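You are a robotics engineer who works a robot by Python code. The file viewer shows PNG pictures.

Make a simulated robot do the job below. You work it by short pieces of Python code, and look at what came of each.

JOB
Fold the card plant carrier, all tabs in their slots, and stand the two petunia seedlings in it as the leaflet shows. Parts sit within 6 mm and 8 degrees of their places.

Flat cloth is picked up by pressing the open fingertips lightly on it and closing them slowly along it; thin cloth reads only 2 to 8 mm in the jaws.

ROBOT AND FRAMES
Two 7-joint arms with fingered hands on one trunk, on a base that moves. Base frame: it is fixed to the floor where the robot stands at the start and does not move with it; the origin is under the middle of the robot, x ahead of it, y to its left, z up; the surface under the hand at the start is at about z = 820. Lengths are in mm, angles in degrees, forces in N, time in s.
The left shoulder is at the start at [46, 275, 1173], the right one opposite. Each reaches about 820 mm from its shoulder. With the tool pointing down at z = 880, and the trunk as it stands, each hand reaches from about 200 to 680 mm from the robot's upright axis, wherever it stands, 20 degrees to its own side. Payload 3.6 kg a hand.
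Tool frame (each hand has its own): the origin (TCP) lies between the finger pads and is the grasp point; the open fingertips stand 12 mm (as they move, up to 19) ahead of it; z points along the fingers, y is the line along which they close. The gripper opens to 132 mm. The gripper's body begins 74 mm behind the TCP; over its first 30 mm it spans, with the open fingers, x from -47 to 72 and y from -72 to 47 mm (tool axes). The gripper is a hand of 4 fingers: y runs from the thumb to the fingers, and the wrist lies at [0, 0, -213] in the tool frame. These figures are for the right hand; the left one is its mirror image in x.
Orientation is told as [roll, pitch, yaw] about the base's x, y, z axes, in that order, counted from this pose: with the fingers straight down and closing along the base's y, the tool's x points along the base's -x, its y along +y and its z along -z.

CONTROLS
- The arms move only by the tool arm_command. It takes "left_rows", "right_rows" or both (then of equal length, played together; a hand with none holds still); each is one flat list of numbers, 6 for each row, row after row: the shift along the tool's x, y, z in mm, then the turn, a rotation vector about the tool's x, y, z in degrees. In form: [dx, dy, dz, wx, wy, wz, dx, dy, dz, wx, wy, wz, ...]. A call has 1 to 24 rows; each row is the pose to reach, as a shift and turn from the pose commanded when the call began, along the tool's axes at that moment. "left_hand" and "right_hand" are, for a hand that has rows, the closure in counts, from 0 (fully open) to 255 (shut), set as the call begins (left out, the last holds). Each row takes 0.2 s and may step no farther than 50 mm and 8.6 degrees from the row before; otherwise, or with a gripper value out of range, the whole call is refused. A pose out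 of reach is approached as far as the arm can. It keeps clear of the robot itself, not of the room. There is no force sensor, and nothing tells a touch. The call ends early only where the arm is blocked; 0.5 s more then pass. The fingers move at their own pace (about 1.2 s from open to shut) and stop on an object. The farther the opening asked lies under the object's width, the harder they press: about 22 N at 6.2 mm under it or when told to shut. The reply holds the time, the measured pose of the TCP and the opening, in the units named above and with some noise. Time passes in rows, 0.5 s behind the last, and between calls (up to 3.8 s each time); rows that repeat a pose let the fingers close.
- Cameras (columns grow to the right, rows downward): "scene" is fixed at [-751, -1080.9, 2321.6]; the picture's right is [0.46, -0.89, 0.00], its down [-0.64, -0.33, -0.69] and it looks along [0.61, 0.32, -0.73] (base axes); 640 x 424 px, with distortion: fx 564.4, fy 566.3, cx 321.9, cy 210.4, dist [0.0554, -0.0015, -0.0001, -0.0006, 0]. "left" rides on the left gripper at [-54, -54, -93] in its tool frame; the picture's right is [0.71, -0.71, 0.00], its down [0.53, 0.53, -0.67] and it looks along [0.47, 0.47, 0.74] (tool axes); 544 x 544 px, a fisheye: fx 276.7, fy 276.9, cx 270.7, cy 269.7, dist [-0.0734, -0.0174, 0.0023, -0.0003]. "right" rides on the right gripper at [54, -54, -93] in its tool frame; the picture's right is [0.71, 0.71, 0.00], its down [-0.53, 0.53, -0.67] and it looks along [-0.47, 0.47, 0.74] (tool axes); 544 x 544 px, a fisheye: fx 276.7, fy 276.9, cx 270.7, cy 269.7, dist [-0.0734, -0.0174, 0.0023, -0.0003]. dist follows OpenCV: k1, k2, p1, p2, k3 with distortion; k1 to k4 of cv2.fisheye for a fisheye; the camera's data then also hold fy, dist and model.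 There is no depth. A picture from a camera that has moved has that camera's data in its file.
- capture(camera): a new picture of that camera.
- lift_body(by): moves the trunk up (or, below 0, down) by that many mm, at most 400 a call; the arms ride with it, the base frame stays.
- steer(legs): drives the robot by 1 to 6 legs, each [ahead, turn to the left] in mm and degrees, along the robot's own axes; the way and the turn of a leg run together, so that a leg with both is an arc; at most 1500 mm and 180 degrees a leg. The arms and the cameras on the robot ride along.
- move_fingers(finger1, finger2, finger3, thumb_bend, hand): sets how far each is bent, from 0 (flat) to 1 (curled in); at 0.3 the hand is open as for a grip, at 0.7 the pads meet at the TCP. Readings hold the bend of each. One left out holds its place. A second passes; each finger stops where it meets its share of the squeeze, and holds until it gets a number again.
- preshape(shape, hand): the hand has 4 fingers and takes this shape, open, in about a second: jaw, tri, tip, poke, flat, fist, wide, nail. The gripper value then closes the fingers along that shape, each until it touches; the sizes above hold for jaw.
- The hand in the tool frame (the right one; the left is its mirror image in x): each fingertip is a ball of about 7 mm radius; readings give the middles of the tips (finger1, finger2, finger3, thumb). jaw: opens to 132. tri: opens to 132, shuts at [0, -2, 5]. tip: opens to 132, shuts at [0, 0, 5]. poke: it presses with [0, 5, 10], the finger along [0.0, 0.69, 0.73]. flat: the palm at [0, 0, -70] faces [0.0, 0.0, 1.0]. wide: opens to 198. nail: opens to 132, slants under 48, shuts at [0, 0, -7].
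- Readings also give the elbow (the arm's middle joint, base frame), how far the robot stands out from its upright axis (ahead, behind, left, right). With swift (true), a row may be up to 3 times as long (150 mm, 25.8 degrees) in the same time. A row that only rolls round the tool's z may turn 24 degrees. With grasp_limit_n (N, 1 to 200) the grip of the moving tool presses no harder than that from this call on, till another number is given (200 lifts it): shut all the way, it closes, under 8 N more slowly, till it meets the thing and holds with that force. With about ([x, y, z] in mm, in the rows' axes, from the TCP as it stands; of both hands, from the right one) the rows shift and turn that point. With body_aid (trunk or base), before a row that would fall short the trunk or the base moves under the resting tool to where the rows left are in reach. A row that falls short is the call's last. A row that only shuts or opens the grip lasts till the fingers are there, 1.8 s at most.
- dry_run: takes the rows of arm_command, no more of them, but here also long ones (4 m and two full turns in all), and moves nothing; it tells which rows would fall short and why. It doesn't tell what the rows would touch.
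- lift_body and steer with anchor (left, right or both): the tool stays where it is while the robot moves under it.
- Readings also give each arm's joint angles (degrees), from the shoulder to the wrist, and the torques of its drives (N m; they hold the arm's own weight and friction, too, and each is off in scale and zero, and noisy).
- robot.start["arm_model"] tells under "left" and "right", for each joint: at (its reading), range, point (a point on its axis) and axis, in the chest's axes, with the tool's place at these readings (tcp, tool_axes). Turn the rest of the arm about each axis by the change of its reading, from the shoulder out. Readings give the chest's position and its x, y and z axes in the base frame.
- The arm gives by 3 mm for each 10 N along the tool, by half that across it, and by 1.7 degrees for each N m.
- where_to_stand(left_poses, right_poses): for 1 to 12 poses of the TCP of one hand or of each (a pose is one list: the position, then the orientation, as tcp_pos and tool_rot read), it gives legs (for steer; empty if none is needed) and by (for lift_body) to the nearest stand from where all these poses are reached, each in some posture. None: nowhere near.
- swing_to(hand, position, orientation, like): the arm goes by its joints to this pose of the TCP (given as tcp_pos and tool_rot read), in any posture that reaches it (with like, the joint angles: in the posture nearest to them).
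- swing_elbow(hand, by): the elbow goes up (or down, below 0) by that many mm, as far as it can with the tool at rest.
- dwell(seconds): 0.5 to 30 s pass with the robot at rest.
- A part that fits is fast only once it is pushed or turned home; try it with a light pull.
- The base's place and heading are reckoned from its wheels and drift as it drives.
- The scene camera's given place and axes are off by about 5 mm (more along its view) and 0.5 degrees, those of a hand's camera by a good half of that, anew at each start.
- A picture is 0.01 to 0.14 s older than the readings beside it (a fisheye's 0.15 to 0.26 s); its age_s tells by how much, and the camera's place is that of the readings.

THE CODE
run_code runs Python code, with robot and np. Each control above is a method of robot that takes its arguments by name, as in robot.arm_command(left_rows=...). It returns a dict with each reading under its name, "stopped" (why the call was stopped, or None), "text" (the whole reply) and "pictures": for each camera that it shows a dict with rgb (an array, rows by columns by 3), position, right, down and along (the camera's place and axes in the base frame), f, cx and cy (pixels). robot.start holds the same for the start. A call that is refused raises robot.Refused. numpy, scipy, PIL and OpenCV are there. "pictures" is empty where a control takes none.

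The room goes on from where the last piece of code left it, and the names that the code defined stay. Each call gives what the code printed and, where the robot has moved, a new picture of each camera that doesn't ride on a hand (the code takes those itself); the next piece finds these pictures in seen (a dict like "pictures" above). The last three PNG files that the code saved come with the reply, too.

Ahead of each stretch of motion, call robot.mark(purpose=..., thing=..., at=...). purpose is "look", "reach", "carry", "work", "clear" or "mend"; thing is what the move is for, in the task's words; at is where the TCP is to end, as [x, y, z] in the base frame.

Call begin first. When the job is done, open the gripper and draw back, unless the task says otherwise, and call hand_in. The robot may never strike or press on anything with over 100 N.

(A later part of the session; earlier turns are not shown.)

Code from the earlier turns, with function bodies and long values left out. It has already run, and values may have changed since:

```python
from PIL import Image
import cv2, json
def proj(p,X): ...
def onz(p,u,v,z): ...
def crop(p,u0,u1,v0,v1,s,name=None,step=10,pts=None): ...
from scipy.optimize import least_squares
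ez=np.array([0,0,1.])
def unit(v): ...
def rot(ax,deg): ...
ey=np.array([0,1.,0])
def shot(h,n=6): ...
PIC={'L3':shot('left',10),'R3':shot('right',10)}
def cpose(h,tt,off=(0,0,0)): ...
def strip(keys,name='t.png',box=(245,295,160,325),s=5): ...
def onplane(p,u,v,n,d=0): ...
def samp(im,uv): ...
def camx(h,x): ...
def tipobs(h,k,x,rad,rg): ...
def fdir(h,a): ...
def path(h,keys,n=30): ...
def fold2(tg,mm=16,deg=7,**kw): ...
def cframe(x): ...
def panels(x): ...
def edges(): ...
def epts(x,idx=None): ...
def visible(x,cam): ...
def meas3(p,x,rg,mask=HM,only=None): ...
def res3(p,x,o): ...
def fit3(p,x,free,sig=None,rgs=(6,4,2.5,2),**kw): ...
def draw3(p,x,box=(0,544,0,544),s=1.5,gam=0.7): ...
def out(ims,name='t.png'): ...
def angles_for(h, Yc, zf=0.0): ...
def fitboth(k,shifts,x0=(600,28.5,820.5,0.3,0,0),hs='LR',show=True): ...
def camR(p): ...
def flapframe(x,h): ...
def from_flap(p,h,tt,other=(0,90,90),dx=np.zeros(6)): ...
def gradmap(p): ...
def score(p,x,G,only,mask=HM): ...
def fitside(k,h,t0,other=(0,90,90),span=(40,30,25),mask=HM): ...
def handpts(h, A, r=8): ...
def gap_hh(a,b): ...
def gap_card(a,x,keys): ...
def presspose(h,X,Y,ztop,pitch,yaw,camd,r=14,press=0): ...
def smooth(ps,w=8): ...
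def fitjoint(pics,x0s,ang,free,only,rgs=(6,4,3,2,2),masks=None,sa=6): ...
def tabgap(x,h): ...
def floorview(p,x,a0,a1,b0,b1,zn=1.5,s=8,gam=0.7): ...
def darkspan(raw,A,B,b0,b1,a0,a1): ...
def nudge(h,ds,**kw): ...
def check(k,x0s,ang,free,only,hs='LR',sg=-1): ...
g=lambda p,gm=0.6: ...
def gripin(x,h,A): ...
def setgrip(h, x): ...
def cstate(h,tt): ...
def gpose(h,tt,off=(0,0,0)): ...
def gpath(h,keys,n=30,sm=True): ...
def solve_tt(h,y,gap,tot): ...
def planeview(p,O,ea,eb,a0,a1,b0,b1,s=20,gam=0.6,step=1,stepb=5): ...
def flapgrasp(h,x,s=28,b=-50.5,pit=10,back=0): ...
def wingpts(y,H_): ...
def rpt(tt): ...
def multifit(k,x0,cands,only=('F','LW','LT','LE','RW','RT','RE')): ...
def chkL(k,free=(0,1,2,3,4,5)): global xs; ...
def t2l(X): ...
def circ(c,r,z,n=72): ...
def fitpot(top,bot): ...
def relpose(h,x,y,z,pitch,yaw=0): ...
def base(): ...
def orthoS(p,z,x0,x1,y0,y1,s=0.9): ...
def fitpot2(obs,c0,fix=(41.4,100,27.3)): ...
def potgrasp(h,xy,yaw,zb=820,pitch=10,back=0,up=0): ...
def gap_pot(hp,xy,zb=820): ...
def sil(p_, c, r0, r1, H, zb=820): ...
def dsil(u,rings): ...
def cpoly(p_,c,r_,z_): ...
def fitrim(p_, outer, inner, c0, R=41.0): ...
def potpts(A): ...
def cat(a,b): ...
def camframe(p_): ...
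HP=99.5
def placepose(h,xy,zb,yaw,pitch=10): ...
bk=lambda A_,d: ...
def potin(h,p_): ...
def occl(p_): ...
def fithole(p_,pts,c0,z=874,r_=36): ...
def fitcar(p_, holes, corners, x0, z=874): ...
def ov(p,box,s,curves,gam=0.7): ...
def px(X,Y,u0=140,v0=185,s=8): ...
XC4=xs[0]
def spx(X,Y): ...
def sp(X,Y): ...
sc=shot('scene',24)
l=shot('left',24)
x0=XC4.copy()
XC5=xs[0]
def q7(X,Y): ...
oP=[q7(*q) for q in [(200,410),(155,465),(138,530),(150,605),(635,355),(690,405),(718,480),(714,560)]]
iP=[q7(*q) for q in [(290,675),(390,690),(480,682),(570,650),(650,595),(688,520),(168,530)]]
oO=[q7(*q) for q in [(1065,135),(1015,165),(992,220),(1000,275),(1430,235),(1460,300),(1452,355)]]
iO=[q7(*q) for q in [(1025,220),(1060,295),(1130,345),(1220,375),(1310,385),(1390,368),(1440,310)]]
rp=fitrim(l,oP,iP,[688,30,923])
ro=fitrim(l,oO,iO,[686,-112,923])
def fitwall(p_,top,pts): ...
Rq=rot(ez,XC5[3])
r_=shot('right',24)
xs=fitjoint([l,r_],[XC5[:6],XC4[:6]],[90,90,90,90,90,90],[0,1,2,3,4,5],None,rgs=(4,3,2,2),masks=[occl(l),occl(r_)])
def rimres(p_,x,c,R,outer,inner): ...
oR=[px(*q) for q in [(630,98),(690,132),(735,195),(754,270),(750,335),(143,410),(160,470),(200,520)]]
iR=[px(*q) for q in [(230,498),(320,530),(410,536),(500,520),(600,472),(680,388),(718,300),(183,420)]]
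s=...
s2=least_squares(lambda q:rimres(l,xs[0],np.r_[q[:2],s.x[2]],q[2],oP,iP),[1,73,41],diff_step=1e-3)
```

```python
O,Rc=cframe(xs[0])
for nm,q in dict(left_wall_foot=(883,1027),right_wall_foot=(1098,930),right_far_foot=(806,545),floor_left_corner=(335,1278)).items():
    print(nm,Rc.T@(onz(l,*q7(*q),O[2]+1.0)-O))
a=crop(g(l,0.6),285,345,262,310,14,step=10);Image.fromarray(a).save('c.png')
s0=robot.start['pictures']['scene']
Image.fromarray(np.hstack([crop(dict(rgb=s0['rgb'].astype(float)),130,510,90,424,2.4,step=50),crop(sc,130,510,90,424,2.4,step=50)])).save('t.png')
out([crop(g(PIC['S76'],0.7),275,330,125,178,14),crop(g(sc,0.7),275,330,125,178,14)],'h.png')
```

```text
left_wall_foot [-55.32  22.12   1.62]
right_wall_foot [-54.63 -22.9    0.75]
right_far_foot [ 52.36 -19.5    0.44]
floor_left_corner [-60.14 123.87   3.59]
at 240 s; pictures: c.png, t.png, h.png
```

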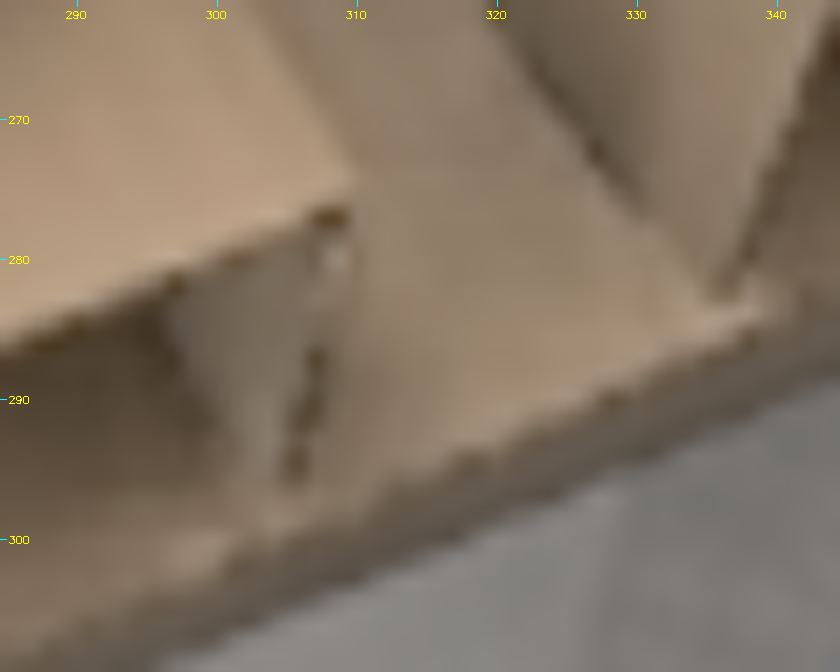

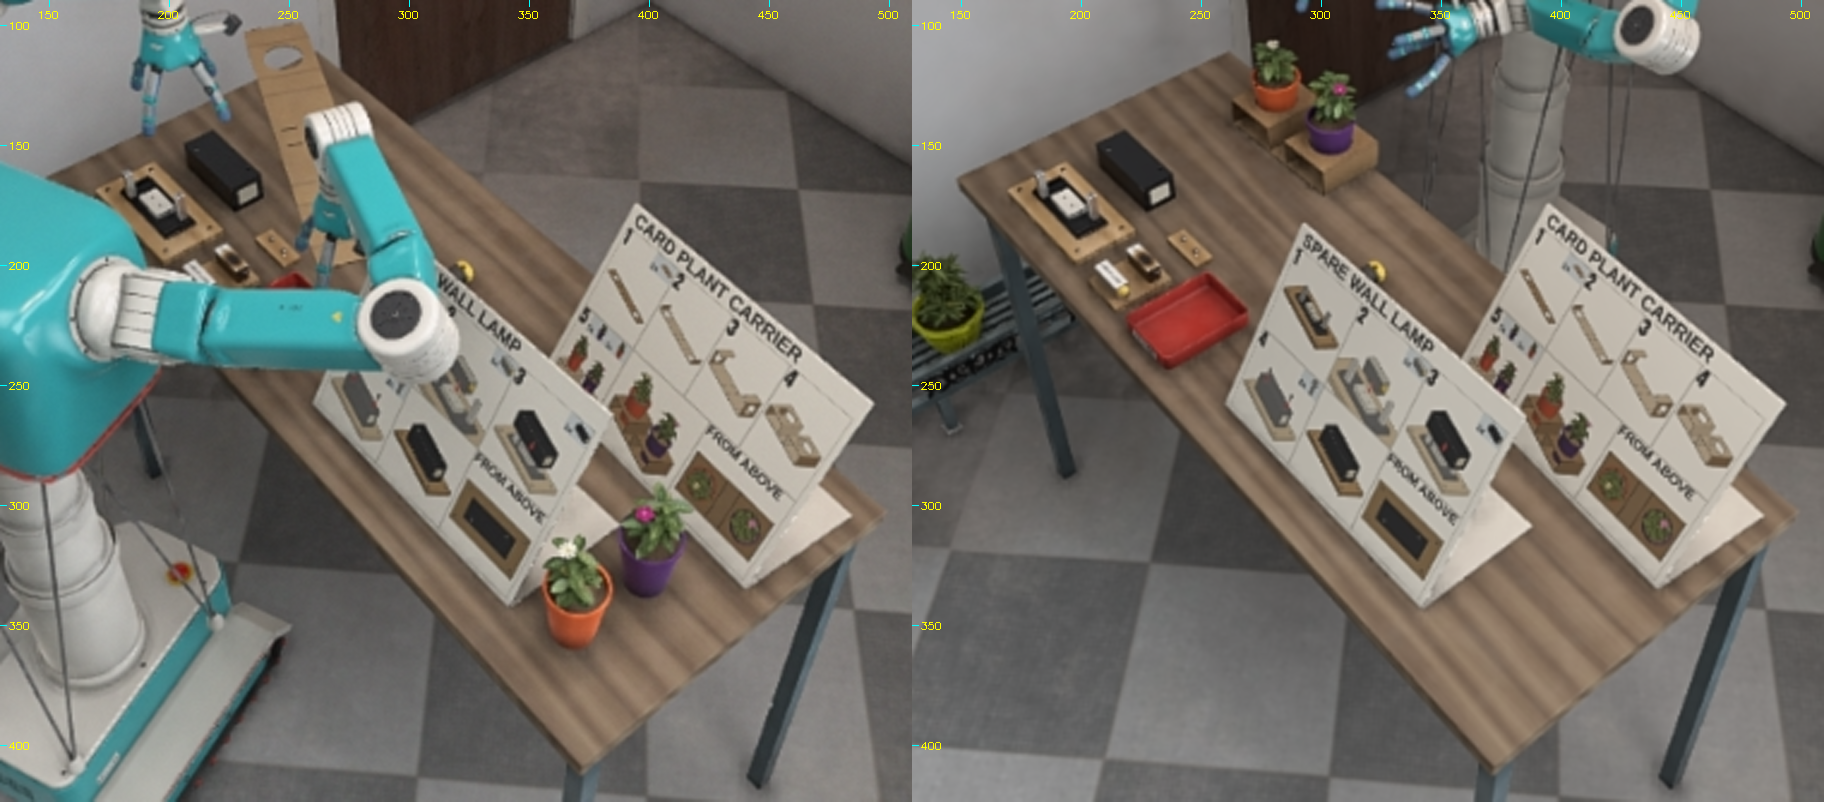

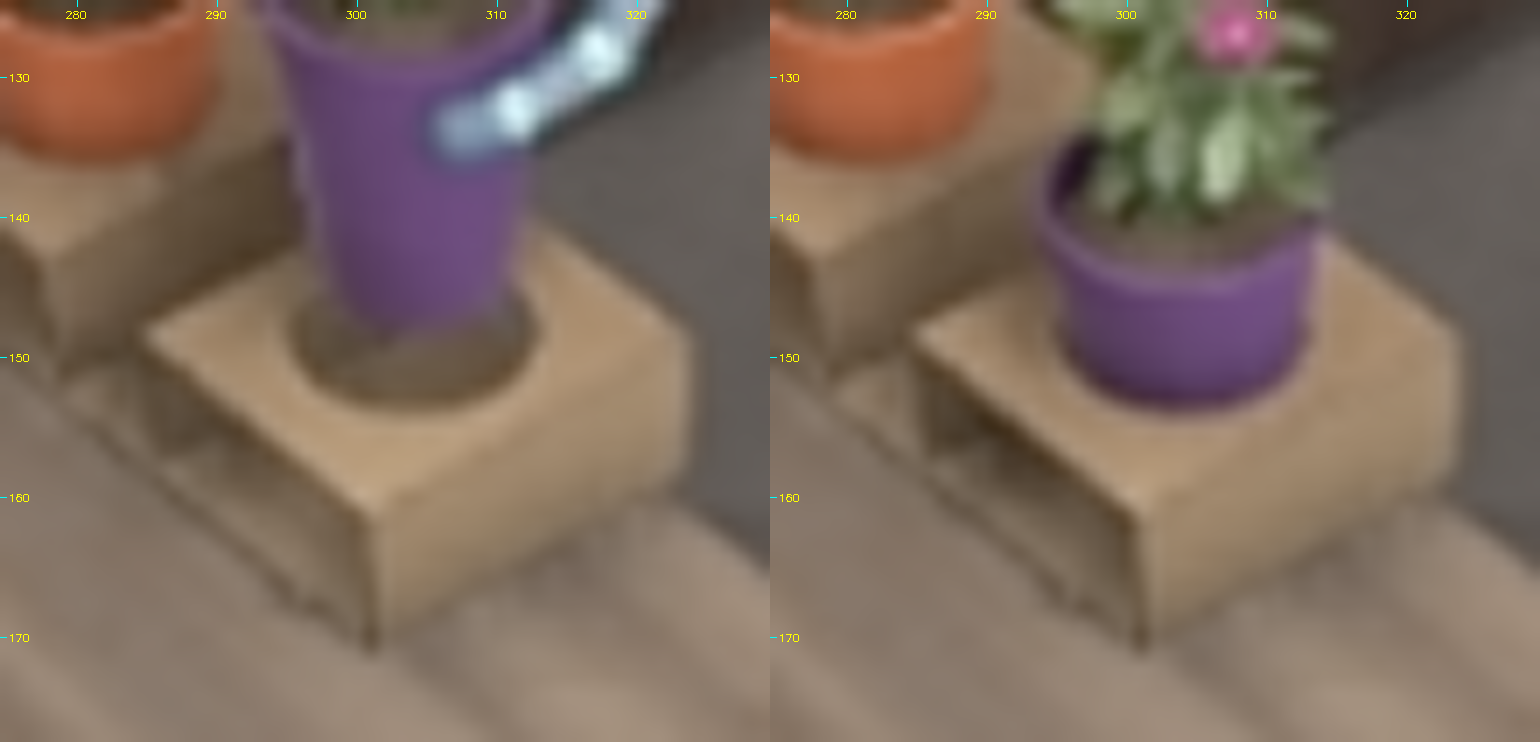

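Request:
hand_in()

```text
Handed in.
```

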